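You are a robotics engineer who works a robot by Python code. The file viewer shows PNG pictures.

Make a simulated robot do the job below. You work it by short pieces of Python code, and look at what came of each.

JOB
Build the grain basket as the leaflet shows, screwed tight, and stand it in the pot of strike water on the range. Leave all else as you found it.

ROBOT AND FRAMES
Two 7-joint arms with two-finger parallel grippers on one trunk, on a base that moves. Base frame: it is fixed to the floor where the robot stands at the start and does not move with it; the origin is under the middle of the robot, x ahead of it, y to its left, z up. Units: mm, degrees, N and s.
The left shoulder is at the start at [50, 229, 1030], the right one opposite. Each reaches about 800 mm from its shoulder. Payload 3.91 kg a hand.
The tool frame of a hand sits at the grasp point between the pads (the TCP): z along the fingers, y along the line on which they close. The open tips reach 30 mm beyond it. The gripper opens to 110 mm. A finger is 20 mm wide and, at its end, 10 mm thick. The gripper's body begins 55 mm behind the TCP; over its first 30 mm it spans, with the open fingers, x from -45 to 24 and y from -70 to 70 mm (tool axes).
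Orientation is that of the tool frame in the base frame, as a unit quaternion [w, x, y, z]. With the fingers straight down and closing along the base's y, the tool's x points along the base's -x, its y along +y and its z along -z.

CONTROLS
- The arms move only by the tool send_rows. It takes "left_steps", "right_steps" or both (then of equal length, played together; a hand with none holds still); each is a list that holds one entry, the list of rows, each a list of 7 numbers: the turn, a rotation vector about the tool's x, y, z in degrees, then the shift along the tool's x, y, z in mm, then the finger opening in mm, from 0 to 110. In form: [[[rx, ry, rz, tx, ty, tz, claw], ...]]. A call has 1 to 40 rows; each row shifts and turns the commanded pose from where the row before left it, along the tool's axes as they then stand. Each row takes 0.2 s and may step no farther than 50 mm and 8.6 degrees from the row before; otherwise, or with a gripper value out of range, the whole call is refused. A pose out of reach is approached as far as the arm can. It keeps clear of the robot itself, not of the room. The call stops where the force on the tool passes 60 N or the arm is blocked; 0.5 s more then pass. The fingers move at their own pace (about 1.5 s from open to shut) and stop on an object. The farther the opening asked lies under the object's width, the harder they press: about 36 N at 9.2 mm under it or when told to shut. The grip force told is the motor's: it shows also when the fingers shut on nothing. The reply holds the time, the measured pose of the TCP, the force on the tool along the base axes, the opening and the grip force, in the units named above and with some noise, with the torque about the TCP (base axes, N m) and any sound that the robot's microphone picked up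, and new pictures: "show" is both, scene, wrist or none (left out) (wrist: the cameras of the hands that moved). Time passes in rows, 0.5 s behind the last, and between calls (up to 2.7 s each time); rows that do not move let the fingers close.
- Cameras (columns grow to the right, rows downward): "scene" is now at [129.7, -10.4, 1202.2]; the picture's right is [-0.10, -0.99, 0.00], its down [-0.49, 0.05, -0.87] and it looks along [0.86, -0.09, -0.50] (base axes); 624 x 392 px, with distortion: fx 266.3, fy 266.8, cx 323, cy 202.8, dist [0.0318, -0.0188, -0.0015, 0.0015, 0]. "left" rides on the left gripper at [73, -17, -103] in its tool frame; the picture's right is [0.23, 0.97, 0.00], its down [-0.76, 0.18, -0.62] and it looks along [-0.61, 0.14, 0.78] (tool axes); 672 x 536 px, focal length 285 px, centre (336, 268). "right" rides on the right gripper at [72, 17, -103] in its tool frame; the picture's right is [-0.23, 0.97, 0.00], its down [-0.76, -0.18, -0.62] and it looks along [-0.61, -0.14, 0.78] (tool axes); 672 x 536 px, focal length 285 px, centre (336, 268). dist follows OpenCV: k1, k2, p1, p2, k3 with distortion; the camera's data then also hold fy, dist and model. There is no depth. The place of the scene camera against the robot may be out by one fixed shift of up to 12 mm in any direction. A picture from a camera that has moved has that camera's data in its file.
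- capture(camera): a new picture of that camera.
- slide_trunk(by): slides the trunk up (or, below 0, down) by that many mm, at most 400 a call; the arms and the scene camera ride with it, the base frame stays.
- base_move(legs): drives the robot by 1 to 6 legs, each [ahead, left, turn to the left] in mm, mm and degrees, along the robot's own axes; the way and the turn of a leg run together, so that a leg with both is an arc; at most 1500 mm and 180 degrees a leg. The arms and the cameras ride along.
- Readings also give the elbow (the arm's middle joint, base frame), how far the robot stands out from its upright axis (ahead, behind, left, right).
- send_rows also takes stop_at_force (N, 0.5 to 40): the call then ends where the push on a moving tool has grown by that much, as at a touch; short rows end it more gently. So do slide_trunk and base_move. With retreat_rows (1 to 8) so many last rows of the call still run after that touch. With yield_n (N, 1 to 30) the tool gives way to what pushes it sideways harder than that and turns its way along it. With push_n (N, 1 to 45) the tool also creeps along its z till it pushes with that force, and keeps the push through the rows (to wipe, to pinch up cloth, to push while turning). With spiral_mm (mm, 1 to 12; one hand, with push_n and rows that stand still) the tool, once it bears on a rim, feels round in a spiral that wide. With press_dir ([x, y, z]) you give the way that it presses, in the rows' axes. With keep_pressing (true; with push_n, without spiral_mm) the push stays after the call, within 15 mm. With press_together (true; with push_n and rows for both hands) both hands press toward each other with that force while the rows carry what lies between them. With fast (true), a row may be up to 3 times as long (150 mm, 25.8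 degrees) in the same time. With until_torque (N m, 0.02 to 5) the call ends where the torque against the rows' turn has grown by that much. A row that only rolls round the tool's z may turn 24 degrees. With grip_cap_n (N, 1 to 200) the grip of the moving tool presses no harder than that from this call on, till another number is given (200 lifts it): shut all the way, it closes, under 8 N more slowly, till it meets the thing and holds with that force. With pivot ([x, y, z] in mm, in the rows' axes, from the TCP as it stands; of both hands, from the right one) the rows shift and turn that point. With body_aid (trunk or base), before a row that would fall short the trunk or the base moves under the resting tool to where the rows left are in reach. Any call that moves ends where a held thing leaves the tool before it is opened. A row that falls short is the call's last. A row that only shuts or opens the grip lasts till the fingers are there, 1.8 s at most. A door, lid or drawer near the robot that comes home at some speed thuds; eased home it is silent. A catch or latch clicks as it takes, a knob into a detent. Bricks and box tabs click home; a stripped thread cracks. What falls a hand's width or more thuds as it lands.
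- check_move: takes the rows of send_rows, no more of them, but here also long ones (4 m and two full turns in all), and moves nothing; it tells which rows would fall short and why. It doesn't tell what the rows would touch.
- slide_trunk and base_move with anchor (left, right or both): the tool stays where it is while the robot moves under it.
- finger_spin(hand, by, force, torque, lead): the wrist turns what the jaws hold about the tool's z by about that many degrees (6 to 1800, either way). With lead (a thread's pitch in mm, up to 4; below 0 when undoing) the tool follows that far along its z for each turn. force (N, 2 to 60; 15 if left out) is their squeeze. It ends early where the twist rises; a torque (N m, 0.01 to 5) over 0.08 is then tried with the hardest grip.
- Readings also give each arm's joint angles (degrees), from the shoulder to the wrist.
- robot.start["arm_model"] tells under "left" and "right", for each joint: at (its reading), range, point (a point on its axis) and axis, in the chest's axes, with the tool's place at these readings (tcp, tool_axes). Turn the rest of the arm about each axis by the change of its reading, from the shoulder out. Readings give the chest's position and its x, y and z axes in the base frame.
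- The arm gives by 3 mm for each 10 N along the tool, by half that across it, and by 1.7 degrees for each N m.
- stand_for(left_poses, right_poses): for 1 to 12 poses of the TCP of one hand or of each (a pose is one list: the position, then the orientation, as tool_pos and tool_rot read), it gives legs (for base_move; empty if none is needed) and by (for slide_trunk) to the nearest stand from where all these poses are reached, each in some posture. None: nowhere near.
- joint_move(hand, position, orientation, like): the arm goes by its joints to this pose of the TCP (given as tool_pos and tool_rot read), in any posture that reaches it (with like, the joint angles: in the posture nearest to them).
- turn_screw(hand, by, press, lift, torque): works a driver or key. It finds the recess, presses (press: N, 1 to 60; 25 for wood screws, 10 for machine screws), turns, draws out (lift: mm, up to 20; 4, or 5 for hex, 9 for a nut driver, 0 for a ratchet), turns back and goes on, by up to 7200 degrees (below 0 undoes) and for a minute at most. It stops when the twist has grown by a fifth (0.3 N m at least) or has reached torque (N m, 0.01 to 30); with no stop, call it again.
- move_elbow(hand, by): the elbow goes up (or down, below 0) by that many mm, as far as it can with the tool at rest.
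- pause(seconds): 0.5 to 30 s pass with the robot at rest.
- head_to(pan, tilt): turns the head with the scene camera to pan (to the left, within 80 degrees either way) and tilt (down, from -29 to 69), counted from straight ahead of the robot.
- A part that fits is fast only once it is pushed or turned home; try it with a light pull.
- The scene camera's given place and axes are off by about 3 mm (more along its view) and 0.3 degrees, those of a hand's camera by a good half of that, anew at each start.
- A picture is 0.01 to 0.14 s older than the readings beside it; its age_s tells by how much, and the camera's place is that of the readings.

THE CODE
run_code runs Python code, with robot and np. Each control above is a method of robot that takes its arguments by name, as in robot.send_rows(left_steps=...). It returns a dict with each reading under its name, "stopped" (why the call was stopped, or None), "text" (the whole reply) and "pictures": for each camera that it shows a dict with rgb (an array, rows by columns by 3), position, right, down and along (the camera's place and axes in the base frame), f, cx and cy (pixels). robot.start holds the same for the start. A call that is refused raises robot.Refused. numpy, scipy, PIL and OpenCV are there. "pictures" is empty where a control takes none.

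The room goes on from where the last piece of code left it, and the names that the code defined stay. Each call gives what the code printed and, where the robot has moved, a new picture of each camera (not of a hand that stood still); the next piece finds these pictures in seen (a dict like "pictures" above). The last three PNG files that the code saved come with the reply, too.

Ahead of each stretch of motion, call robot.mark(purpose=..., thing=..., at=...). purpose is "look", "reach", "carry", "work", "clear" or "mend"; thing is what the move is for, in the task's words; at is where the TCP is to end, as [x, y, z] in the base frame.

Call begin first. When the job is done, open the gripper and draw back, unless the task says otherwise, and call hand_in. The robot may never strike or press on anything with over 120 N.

Request:
begin()

```text
The code runs in /workdir/runs/start0.
clock: 0.0
left_tool_pos: [470.3, 97.9, 1122.4]
left_tool_rot: [0.001, 0.0, 1.0, 0.001]
left_contact_force: [-0.3, 0.6, 0.4]
left_torque: [0.0, 0.01, 0.01]
left_opening: 109.9
left_gripper_force: 0.1
left_joint angles: [119.1, 19.5, -81.8, 69.9, -68.4, 115.2, -122.7]
left_elbow: [308.6, 313.7, 1175.1]
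right_tool_pos: [370.4, -192.0, 1070.0]
right_tool_rot: [-0.001, -0.001, 1.0, -0.001]
right_contact_force: [0.1, -0.5, -0.6]
right_torque: [-0.02, -0.01, -0.01]
right_opening: 110.2
right_gripper_force: 0.0
right_joint angles: [112.8, 45.7, -73.5, 107.0, -62.9, 115.2, -110.2]
right_elbow: [257.2, -440.2, 1123.1]
trunk travel left (down, up): [-250.0, 253.0]
robot x, y, heading: [1.5, 2.7, 0.0]
stands out: [517.0, 295.0, 381.0, 505.0]
chest position: [0.5, -0.1, 1029.2]
chest axes: [[1.0, 0.0, 0.0], [0.0, 1.0, 0.0], [0.0, 0.0, 1.0]]
head pan, tilt: [-5.9, 29.8]
at 0 s; pictures: scene, right, left
```

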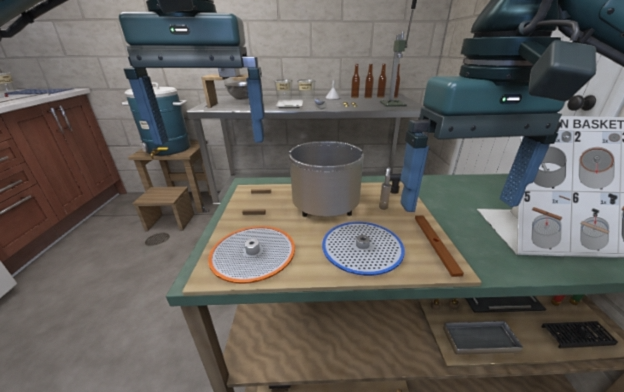

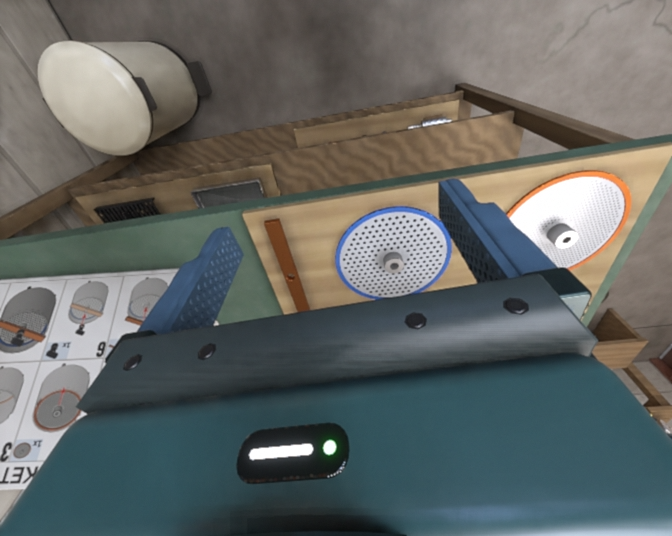

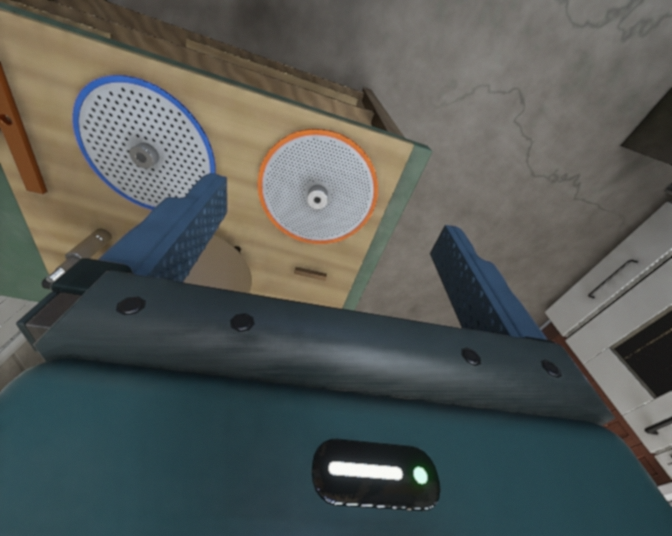

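```python
import numpy as np, cv2
from PIL import Image
print(robot.start.keys())
print(robot.start['text'] if 'text' in robot.start else '')
for k,p in robot.start['pictures'].items():
    print(k,{a:(b if a!='rgb' else b.shape) for a,b in p.items()})
print(robot.start['arm_model'])
def save(img,name,box=None,s=3):
    a=img['rgb'] if isinstance(img,dict) else img
    a=np.asarray(a).astype(np.uint8)
    if box is not None:
        x0,y0,x1,y1=box; a=a[y0:y1,x0:x1]
    a=cv2.resize(a,None,fx=s,fy=s,interpolation=cv2.INTER_CUBIC)
    Image.fromarray(a).save(name)
P=robot.start['pictures']
save(P['scene'],'a.png',(180,120,500,310),4)
save(P['scene'],'b.png',(470,100,624,270),6)
save(P['right'],'c.png',(0,250,200,500),5)
```

```text
dict_keys(['stopped', 'text', 'clock', 'left_tool_pos', 'left_tool_rot', 'left_contact_force', 'left_torque', 'left_opening', 'left_gripper_force', 'left_joint angles', 'left_elbow', 'right_tool_pos', 'right_tool_rot', 'right_contact_force', 'right_torque', 'right_opening', 'right_gripper_force', 'right_joint angles', 'right_elbow', 'trunk travel left (down, up)', 'robot x, y, heading', 'stands out', 'chest position', 'chest axes', 'head pan, tilt', 'pictures', 'arm_model'])
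clock: 0.0
left_tool_pos: [470.3, 97.9, 1122.4]
left_tool_rot: [0.001, 0.0, 1.0, 0.001]
left_contact_force: [-0.3, 0.6, 0.4]
left_torque: [0.0, 0.01, 0.01]
left_opening: 109.9
left_gripper_force: 0.1
left_joint angles: [119.1, 19.5, -81.8, 69.9, -68.4, 115.2, -122.7]
left_elbow: [308.6, 313.7, 1175.1]
right_tool_pos: [370.4, -192.0, 1070.0]
right_tool_rot: [-0.001, -0.001, 1.0, -0.001]
right_contact_force: [0.1, -0.5, -0.6]
right_torque: [-0.02, -0.01, -0.01]
right_opening: 110.2
right_gripper_force: 0.0
right_joint angles: [112.8, 45.7, -73.5, 107.0, -62.9, 115.2, -110.2]
right_elbow: [257.2, -440.2, 1123.1]
trunk travel left (down, up): [-250.0, 253.0]
robot x, y, heading: [1.5, 2.7, 0.0]
stands out: [517.0, 295.0, 381.0, 505.0]
chest position: [0.5, -0.1, 1029.2]
chest axes: [[1.0, 0.0, 0.0], [0.0, 1.0, 0.0], [0.0, 0.0, 1.0]]
head pan, tilt: [-5.9, 29.8]
scene {'position': array([ 129.7,  -10.4, 1202.2]), 'right': array([-0.1033, -0.9946,  0.    ]), 'down': array([-0.4949,  0.0514, -0.8674]), 'along': array([ 0.8628, -0.0896, -0.4976]), 'f': 266.3, 'cx': 323.0, 'cy': 202.8, 'fy': 266.8, 'dist': array([ 0.0318, -0.0188, -0.0015,  0.0015,  0.    ]), 'model': 'radial', 'age_s': 0.027, 'rgb': (392, 624, 3)}
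right {'position': array([ 295.3, -176.1, 1172.5]), 'right': array([2.261e-01, 9.741e-01, 5.000e-04]), 'down': array([ 0.7616, -0.1772,  0.6233]), 'along': array([ 0.6073, -0.1406, -0.782 ]), 'f': 285.1, 'cx': 336.0, 'cy': 268.0, 'age_s': 0.018, 'rgb': (536, 672, 3)}
left {'position': array([ 396.4,   82.1, 1224. ]), 'right': array([-2.279e-01,  9.737e-01,  7.000e-04]), 'down': array([0.7616, 0.1778, 0.6231]), 'along': array([ 0.6067,  0.1425, -0.782 ]), 'f': 285.1, 'cx': 336.0, 'cy': 268.0, 'age_s': 0.038, 'rgb': (536, 672, 3)}
{'left': {'at': [119.11, 19.52, -81.83, 69.91, -68.44, 115.16, -122.73], 'range': [[-66.0, 170.0], [-23.0, 147.0], [-147.0, 147.0], [2.0, 144.0], [-164.0, 164.0], [-115.0, 115.0], [-172.0, 172.0]], 'point': [[50.0, 164.6, 0.0], [50.0, 229.0, 0.0], [126.6, 260.1, 42.6], [309.7, 313.9, 147.8], [370.6, 253.5, 195.3], [470.4, 98.2, 282.1], [470.4, 98.2, 227.1]], 'axis': [[0.0, -1.0, 0.0], [-0.4865, 0.0, 0.8737], [-0.8235, -0.3341, -0.4585], [0.523, -0.134, -0.8417], [-0.4893, 0.7614, -0.4252], [0.8412, 0.5407, 0.0002], [-0.0002, 0.0, 1.0]], 'slides': [False, False, False, False, False, False, False], 'tcp': [470.5, 98.2, 92.1], 'tool_axes': [[-1.0, 0.0001, -0.0002], [0.0001, 1.0, 0.0], [0.0002, 0.0, -1.0]]}, 'right': {'at': [112.77, 45.74, -73.55, 106.97, -62.91, 115.16, -110.23], 'range': [[-66.0, 170.0], [-23.0, 147.0], [-147.0, 147.0], [2.0, 144.0], [-164.0, 164.0], [-115.0, 115.0], [-172.0, 172.0]], 'point': [[50.0, -164.6, 0.0], [50.0, -229.0, 0.0], [109.9, -295.6, 25.1], [260.0, -437.6, 94.3], [305.4, -365.9, 143.3], [369.3, -192.6, 230.1], [369.3, -192.6, 175.1]], 'axis': [[0.0, -1.0, 0.0], [0.387, 0.0, -0.9221], [0.6436, -0.7161, 0.2701], [-0.5582, -0.1977, 0.8058], [0.3131, 0.8492, 0.4252], [-0.9383, 0.3459, 0.0], [0.0, 0.0, -1.0]], 'slides':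 [False, False, False, False, False, False, False], 'tcp': [369.3, -192.6, 40.1], 'tool_axes': [[-1.0, 0.0001, 0.0], [0.0001, 1.0, 0.0], [0.0, 0.0, -1.0]]}}
at 0 s; pictures: a.png, b.png, c.png
```

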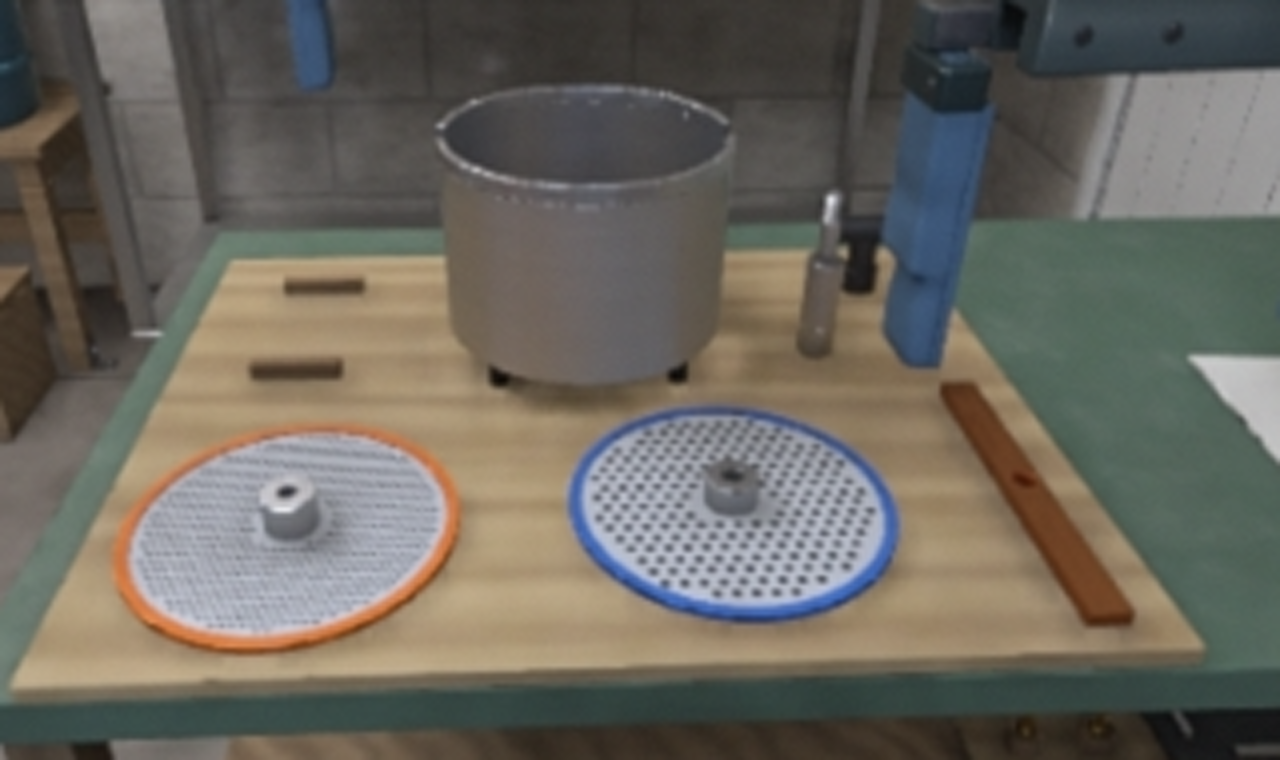

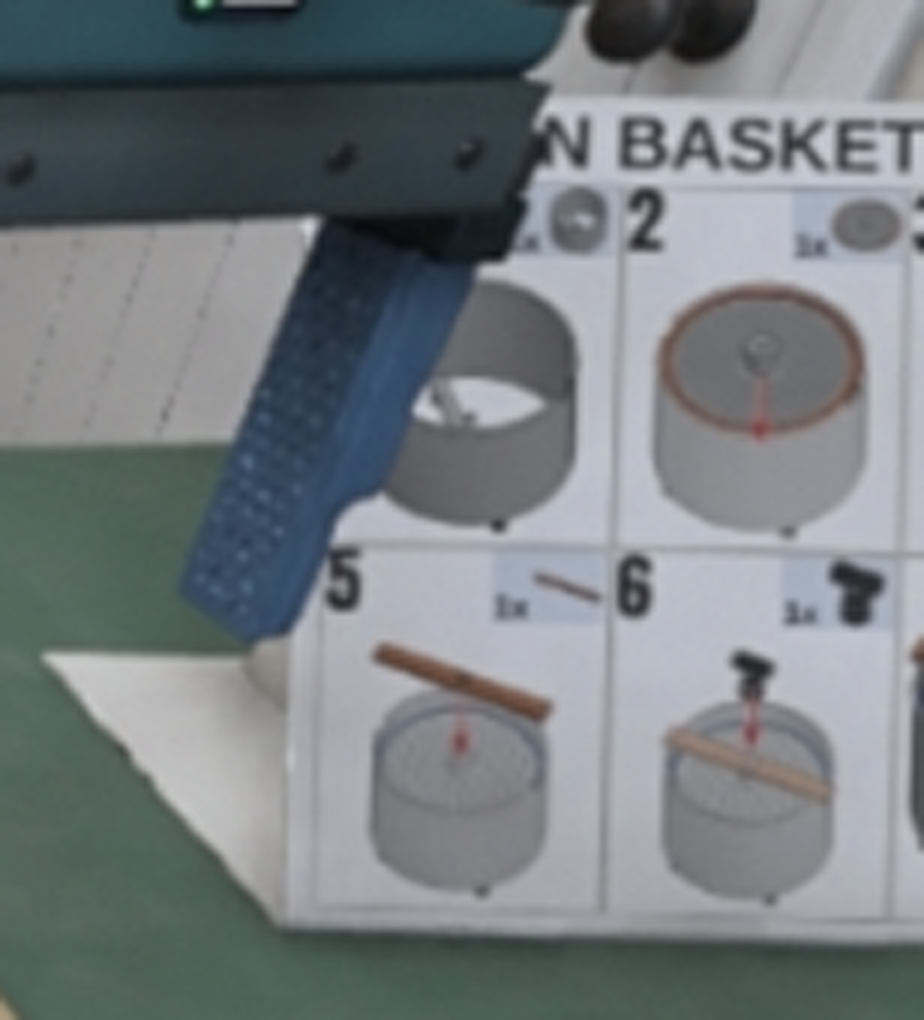

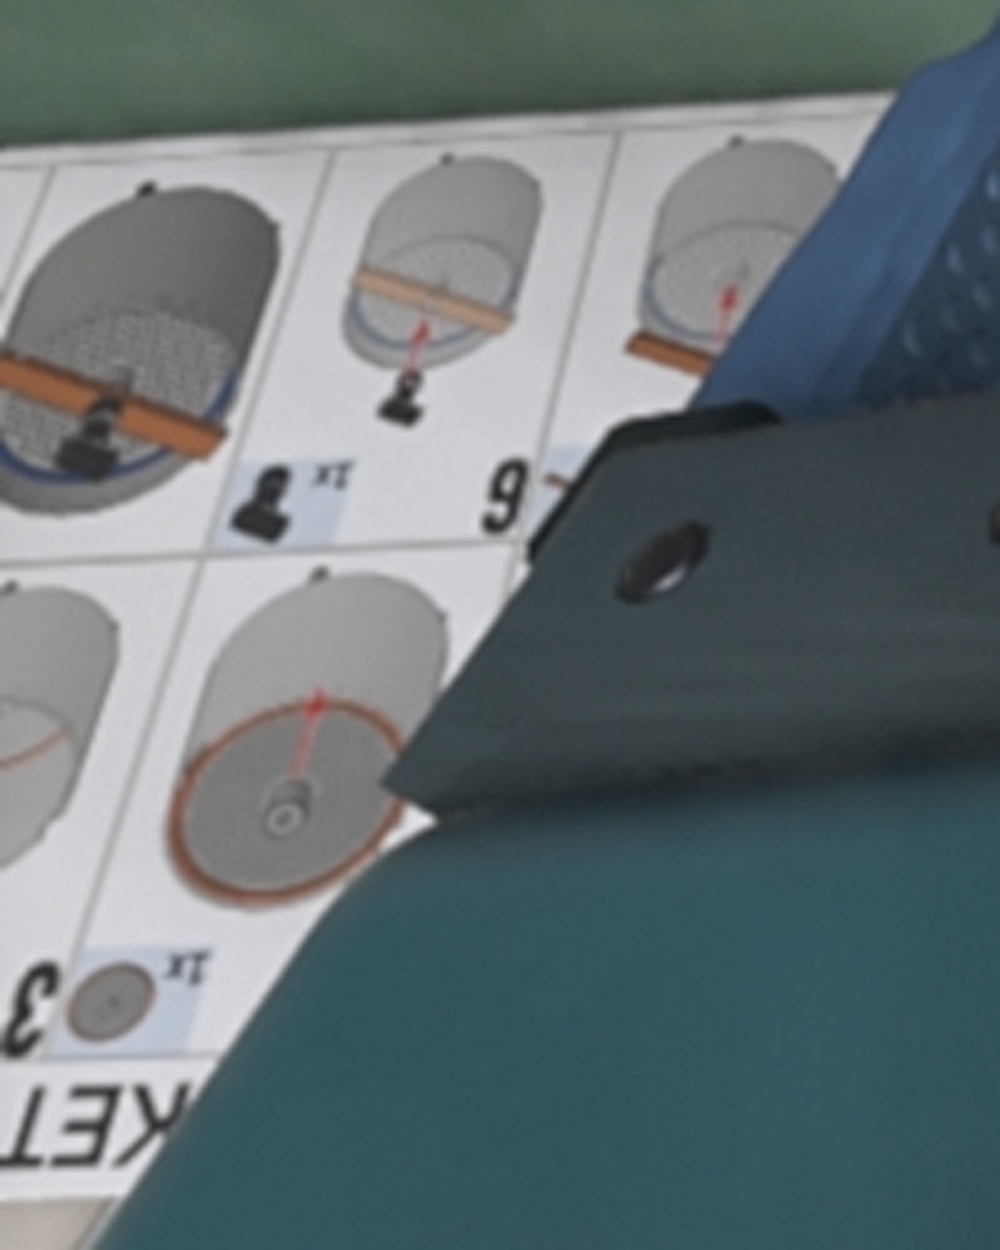

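```python
robot.mark(purpose="look",thing="leaflet",at=[370,-192,1070])
r=robot.head_to(pan=-48,tilt=24)
print(r['text'])
S1=r['pictures']['scene']
save(S1,'a.png',None,2)
```

```text
clock: 1.5
left_tool_pos: [470.3, 97.9, 1122.4]
left_tool_rot: [0.001, 0.0, 1.0, 0.001]
left_contact_force: [-0.7, -0.1, 0.6]
left_torque: [-0.02, 0.02, -0.01]
left_opening: 109.9
left_gripper_force: 0.0
left_joint angles: [119.1, 19.5, -81.8, 69.9, -68.4, 115.2, -122.7]
left_elbow: [308.6, 313.7, 1175.1]
right_tool_pos: [370.4, -192.0, 1070.0]
right_tool_rot: [-0.001, -0.001, 1.0, -0.001]
right_contact_force: [-0.1, -0.8, 0.4]
right_torque: [0.01, 0.0, 0.02]
right_opening: 110.2
right_gripper_force: 0.0
right_joint angles: [112.8, 45.7, -73.5, 107.0, -62.9, 115.2, -110.2]
right_elbow: [257.2, -440.2, 1123.1]
trunk travel left (down, up): [-250.0, 253.0]
robot x, y, heading: [1.5, 2.7, 0.0]
stands out: [517.0, 295.0, 381.0, 505.0]
chest position: [0.5, -0.1, 1029.2]
chest axes: [[1.0, 0.0, 0.0], [0.0, 1.0, 0.0], [0.0, 0.0, 1.0]]
head pan, tilt: [-48.0, 23.9]
at 1 s; pictures: scene, a.png
```

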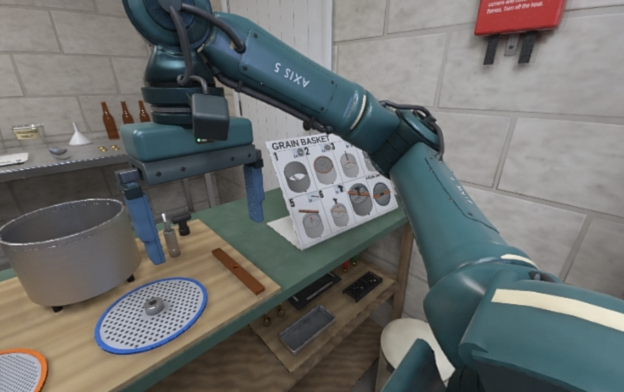

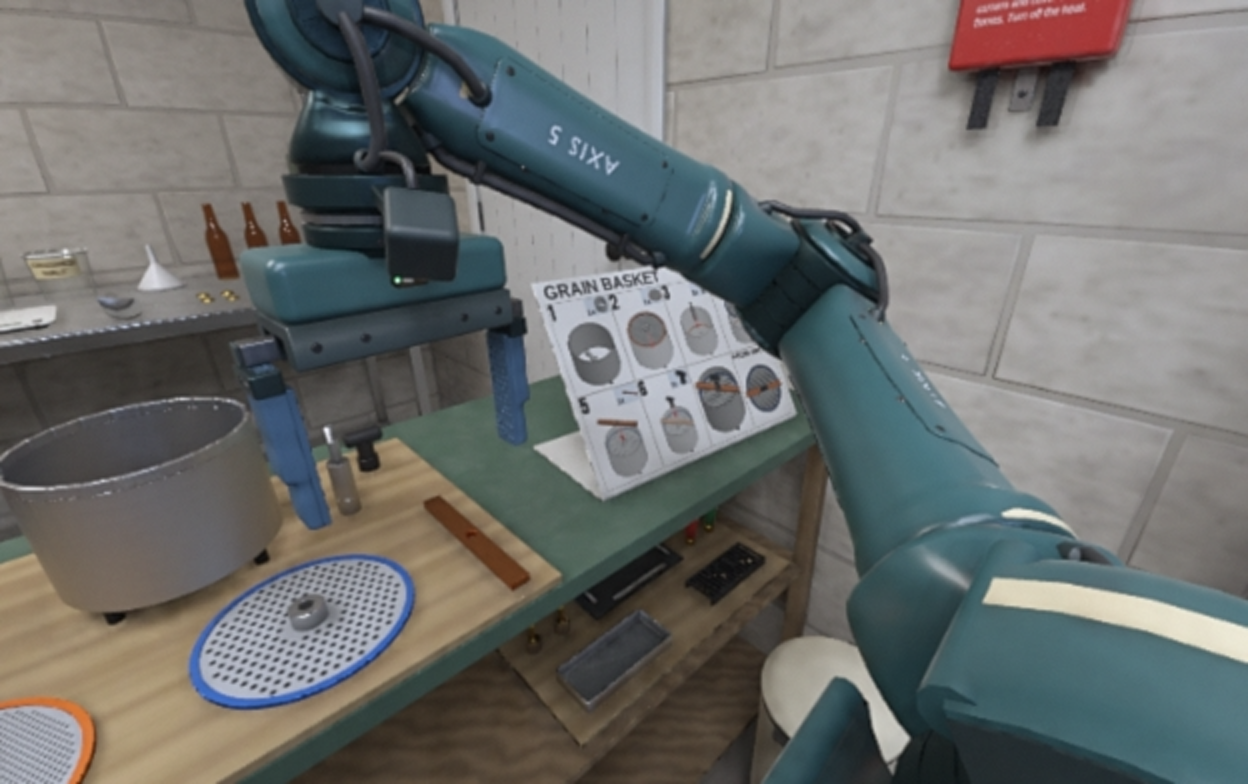

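```python
def avg(cam,n=6):
    ims=[];p=None
    for i in range(n):
        r=robot.capture(camera=cam); p=r['pictures'][cam]; ims.append(p['rgb'].astype(float))
    p=dict(p); p['rgb']=np.mean(ims,0).round().astype(np.uint8)
    return p
S1=avg('scene')
save(S1,'a.png',(255,125,410,260),8)
R0=avg('right')
L0=avg('left')
save(np.ascontiguousarray(R0['rgb'][::-1,::-1]),'b.png',(480,30,672,280),5)
save(S1,'c.png',(140,190,290,310),8)
```

```text
at 1 s; pictures: a.png, b.png, c.png
```

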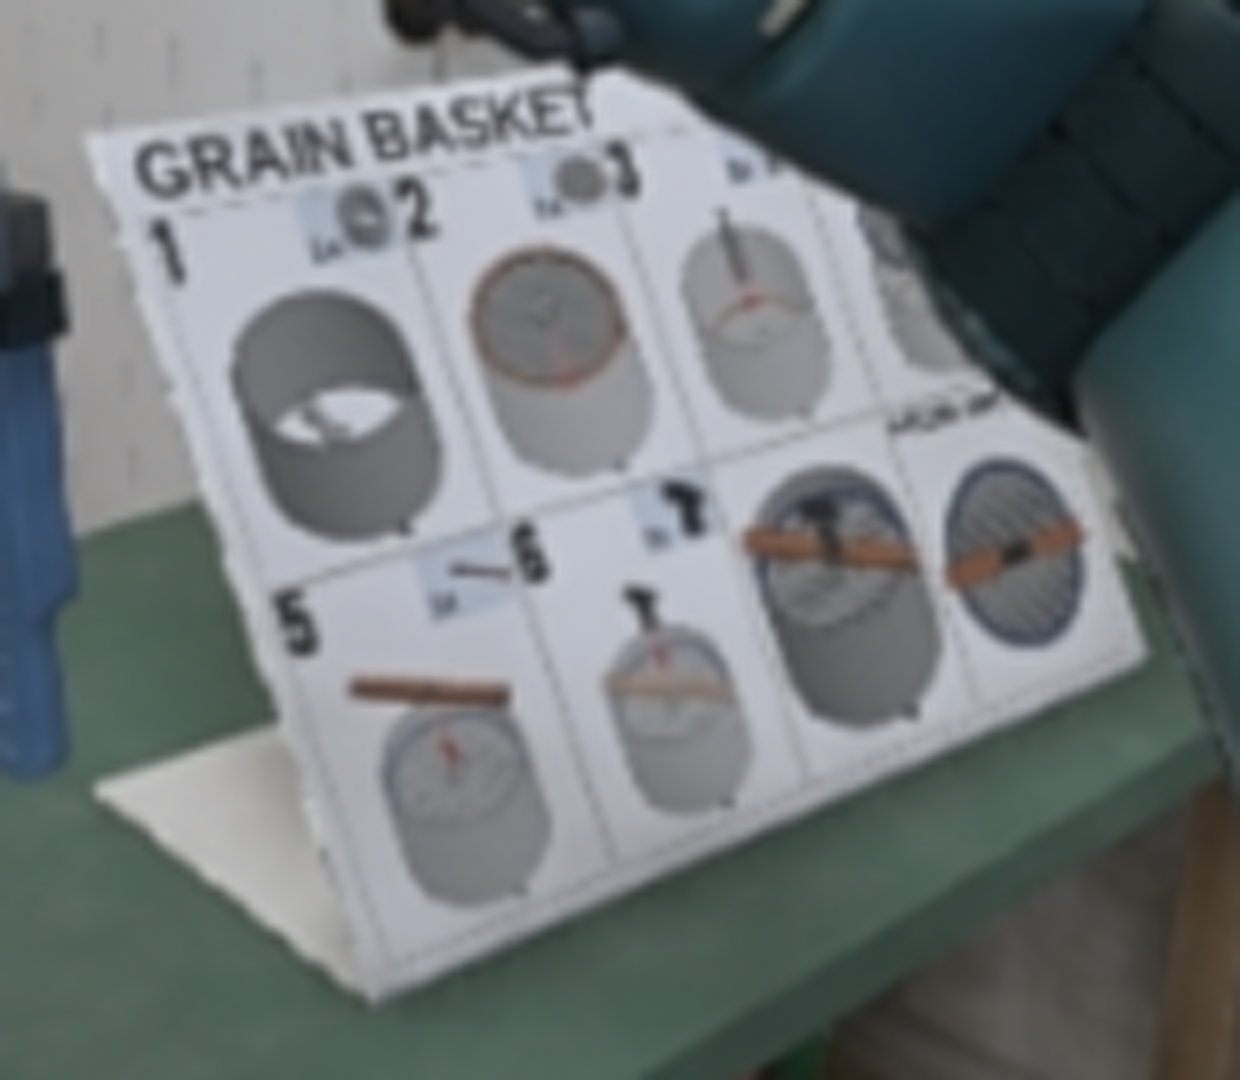

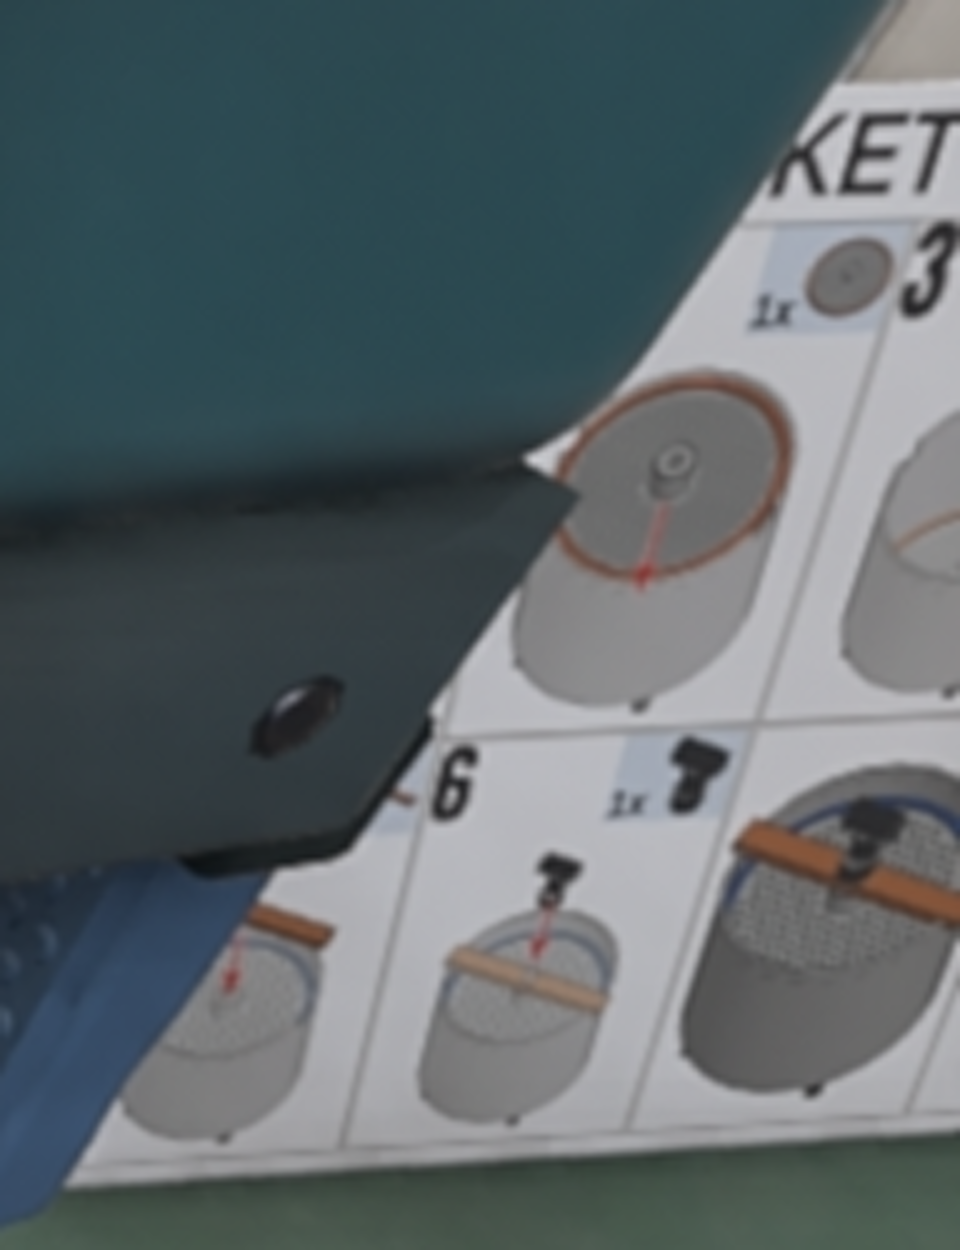

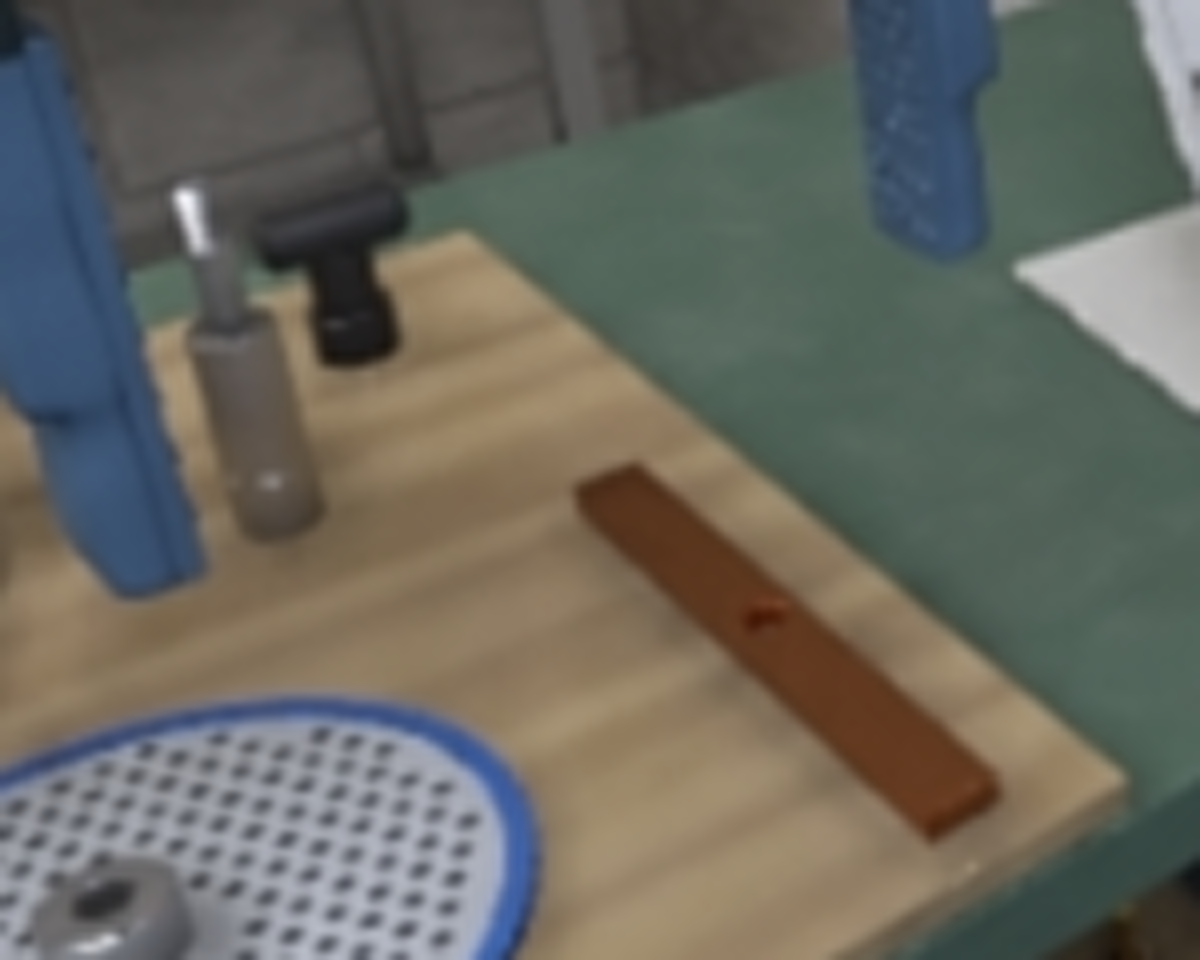

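```python
robot.mark(purpose="look",thing="range and pot of strike water",at=[470,98,1122])
r=robot.head_to(pan=72,tilt=22)
S2=avg('scene')
save(S2,'a.png',None,2)
print({a:b for a,b in S2.items() if a!='rgb'})
```

```text
{'position': array([  61.6,   98.8, 1216.4]), 'right': array([ 0.9506, -0.3105,  0.    ]), 'down': array([-0.1161, -0.3554, -0.9275]), 'along': array([ 0.288 ,  0.8816, -0.3739]), 'f': 266.3, 'cx': 323.0, 'cy': 202.8, 'fy': 266.8, 'dist': array([ 0.0318, -0.0188, -0.0015,  0.0015,  0.    ]), 'model': 'radial', 'age_s': 0.038}
at 4 s; pictures: scene, a.png
```

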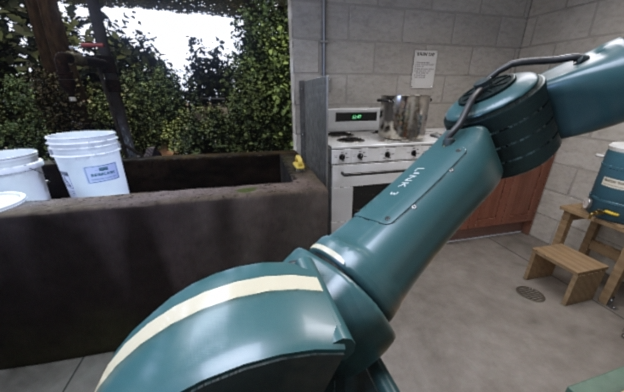

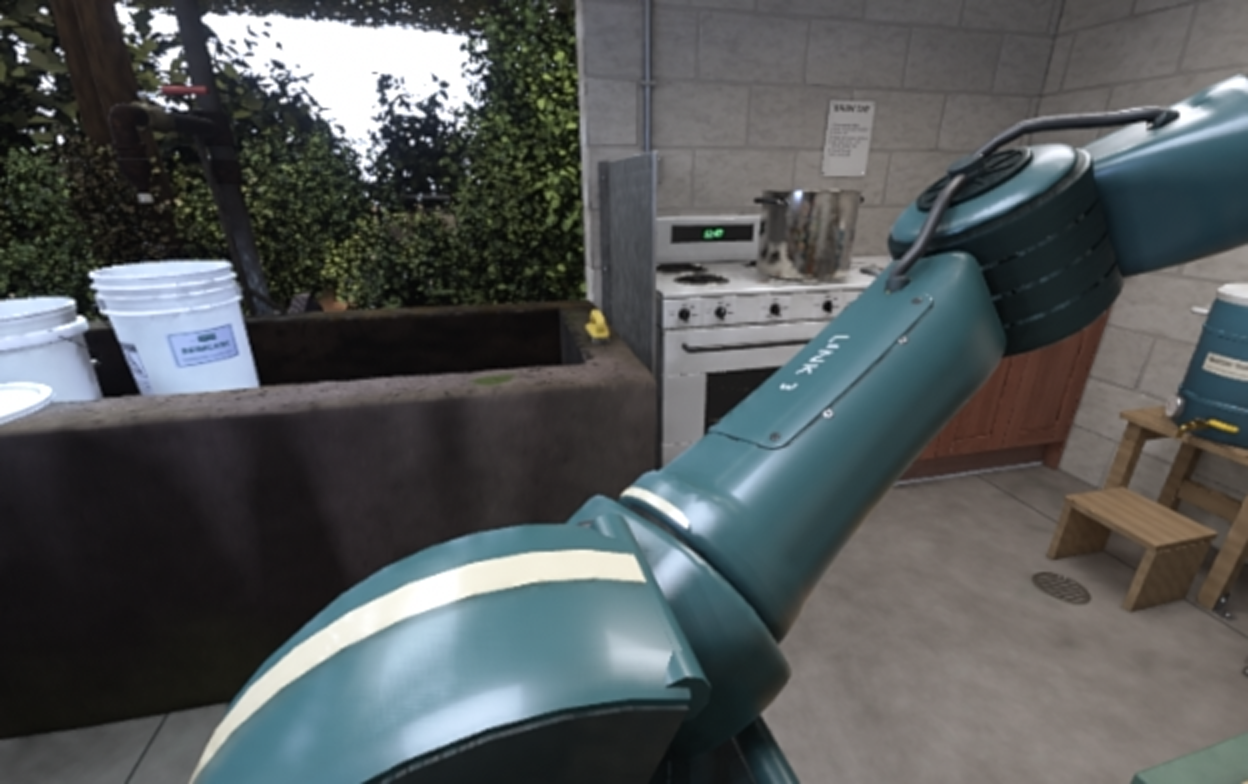

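```python
save(S2,'c.png',(320,40,470,170),7)
robot.mark(purpose="look",thing="basket parts",at=[470,98,1122])
r=robot.head_to(pan=-3,tilt=36)
S3=avg('scene')
print({a:b for a,b in S3.items() if a!='rgb'})
from scipy.spatial.transform import Rotation as Rot
def ray(p,u,v):
    if 'dist' in p:
        K=np.array([[p['f'],0,p['cx']],[0,p['fy'],p['cy']],[0,0,1]])
        x,y=cv2.undistortPoints(np.array([[[u,v]]],float),K,np.array(p['dist']))[0,0]
    else:
        x=(u-p['cx'])/p['f']; y=(v-p['cy'])/p['f']
    d=np.array(p['along'])+x*np.array(p['right'])+y*np.array(p['down'])
    return np.array(p['position'],float),d/np.linalg.norm(d)
def onz(p,u,v,z):
    o,d=ray(p,u,v); return o+d*(z-o[2])/d[2]
def proj(p,X):
    X=np.atleast_2d(np.array(X,float))-p['position']
    c=np.stack([X@p['right'],X@p['down'],X@p['along']],1)
    x=c[:,0]/c[:,2];y=c[:,1]/c[:,2]
    if 'dist' in p:
        k1,k2,p1,p2,k3=p['dist'];r2=x*x+y*y;g=1+k1*r2+k2*r2**2+k3*r2**3
        x,y=x*g+2*p1*x*y+p2*(r2+2*x*x), y*g+p1*(r2+2*y*y)+2*p2*x*y
    return np.stack([p['cx']+p['f']*x,p['cy']+p.get('fy',p['f'])*y],1)
def tri(*obs):
    A=np.zeros((3,3));b=np.zeros(3);rs=[]
    for p,u,v in obs:
        o,d=ray(p,u,v);M=np.eye(3)-np.outer(d,d);A+=M;b+=M@o;rs.append((o,M))
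    X=np.linalg.solve(A,b)
    return X.round(1),[round(float(np.linalg.norm(M@(X-o))),1) for o,M in rs]
def grid(img,name,box,s=6,step=10,pts=None):
    a=np.asarray(img['rgb']).astype(np.uint8);x0,y0,x1,y1=box
    a=cv2.resize(a[y0:y1,x0:x1],None,fx=s,fy=s,interpolation=cv2.INTER_CUBIC).copy()
    for x in range((x0//step+1)*step,x1,step):
        X=int((x-x0+.5)*s);cv2.line(a,(X,0),(X,8),(255,255,0),1);cv2.putText(a,str(x),(X-12,20),0,.38,(255,255,0),1)
        for y in range((y0//step+1)*step,y1,step):
            Y=int((y-y0+.5)*s);cv2.circle(a,(X,Y),1,(255,255,0),-1)
    for y in range((y0//step+1)*step,y1,step):
        Y=int((y-y0+.5)*s);cv2.line(a,(0,Y),(8,Y),(255,255,0),1);cv2.putText(a,str(y),(10,Y+4),0,.38,(255,255,0),1)
    if pts is not None:
        for u,v in pts:
            if np.isfinite(u) and abs(u)<5000 and abs(v)<5000: cv2.circle(a,(int(round((u-x0+.5)*s)),int(round((v-y0+.5)*s))),1,(255,0,0),-1)
    Image.fromarray(a).save(name)
grid(S3,'a.png',(170,90,480,280),4)
grid(L0,'b.png',(0,50,400,330),3,20)
```

```text
{'position': array([ 126.5,   -5.2, 1191.7]), 'right': array([-0.0537, -0.9986,  0.    ]), 'down': array([-0.5856,  0.0315, -0.81  ]), 'along': array([ 0.8088, -0.0435, -0.5864]), 'f': 266.3, 'cx': 323.0, 'cy': 202.8, 'fy': 266.8, 'dist': array([ 0.0318, -0.0188, -0.0015,  0.0015,  0.    ]), 'model': 'radial', 'age_s': 0.035}
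at 6 s; pictures: scene, c.png, a.png, b.png
```

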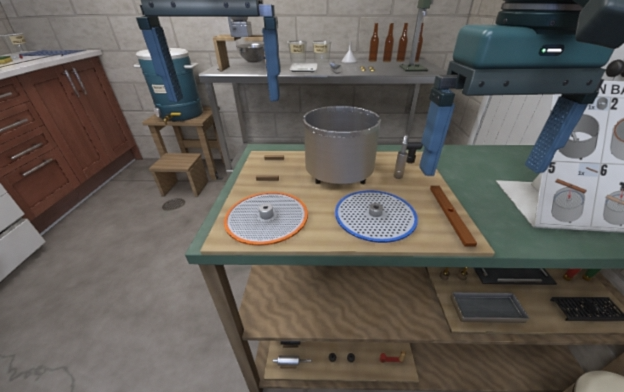

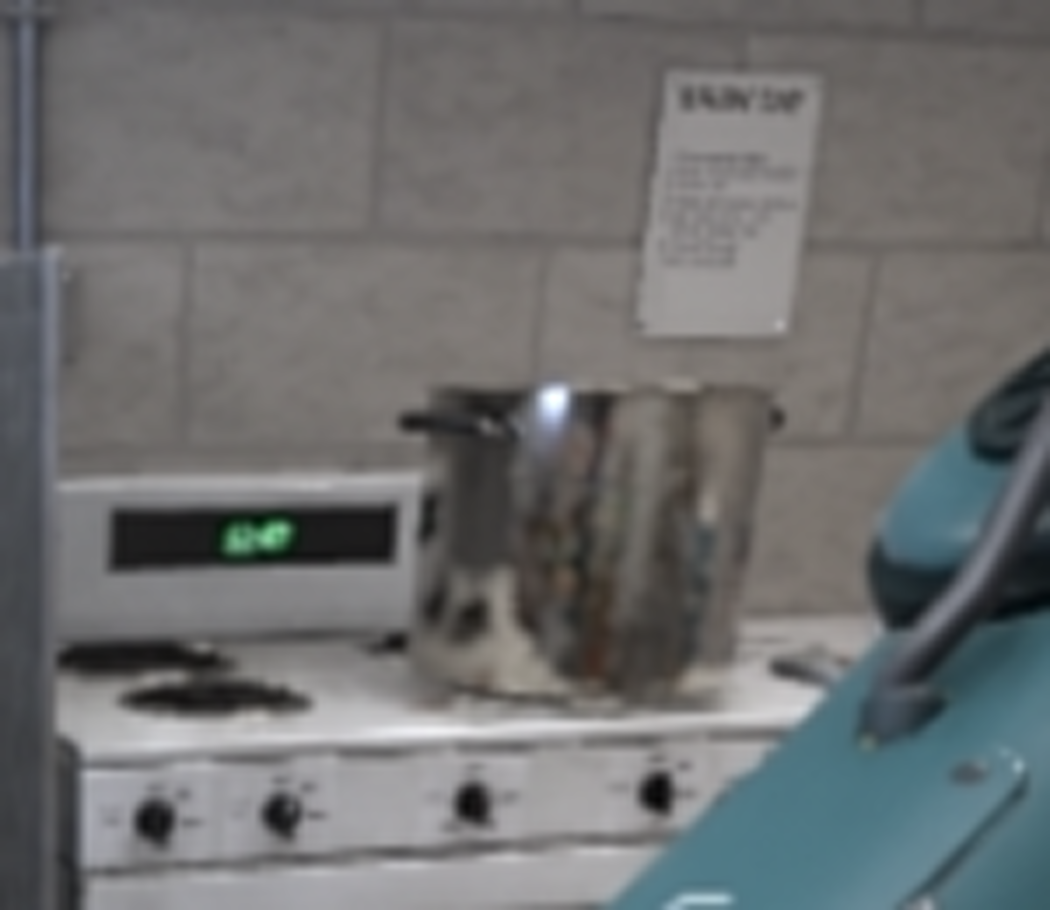

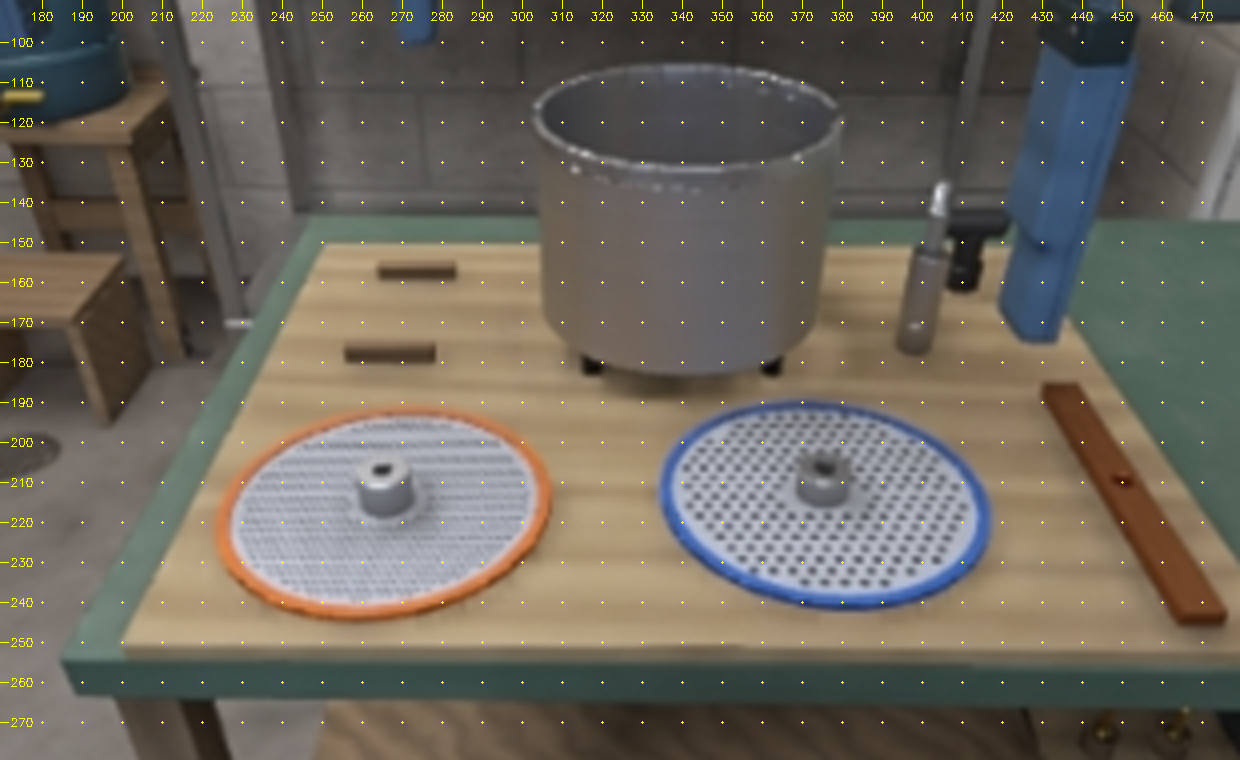

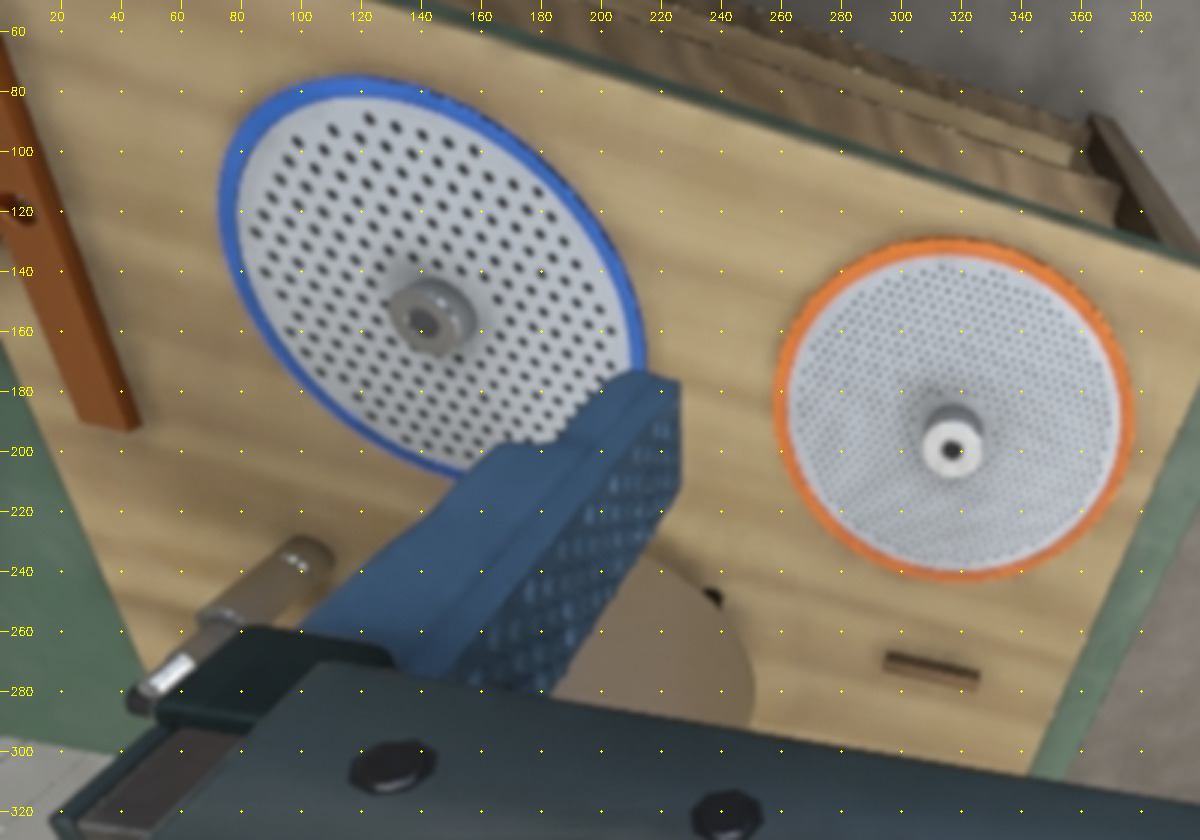

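```python
grid(R0,'a.png',(230,150,660,330),3,20)
grid(S3,'b.png',(385,125,485,255),9,5)
grid(L0,'c.png',(0,100,170,300),6,10)
```

```text
at 6 s; pictures: a.png, b.png, c.png
```

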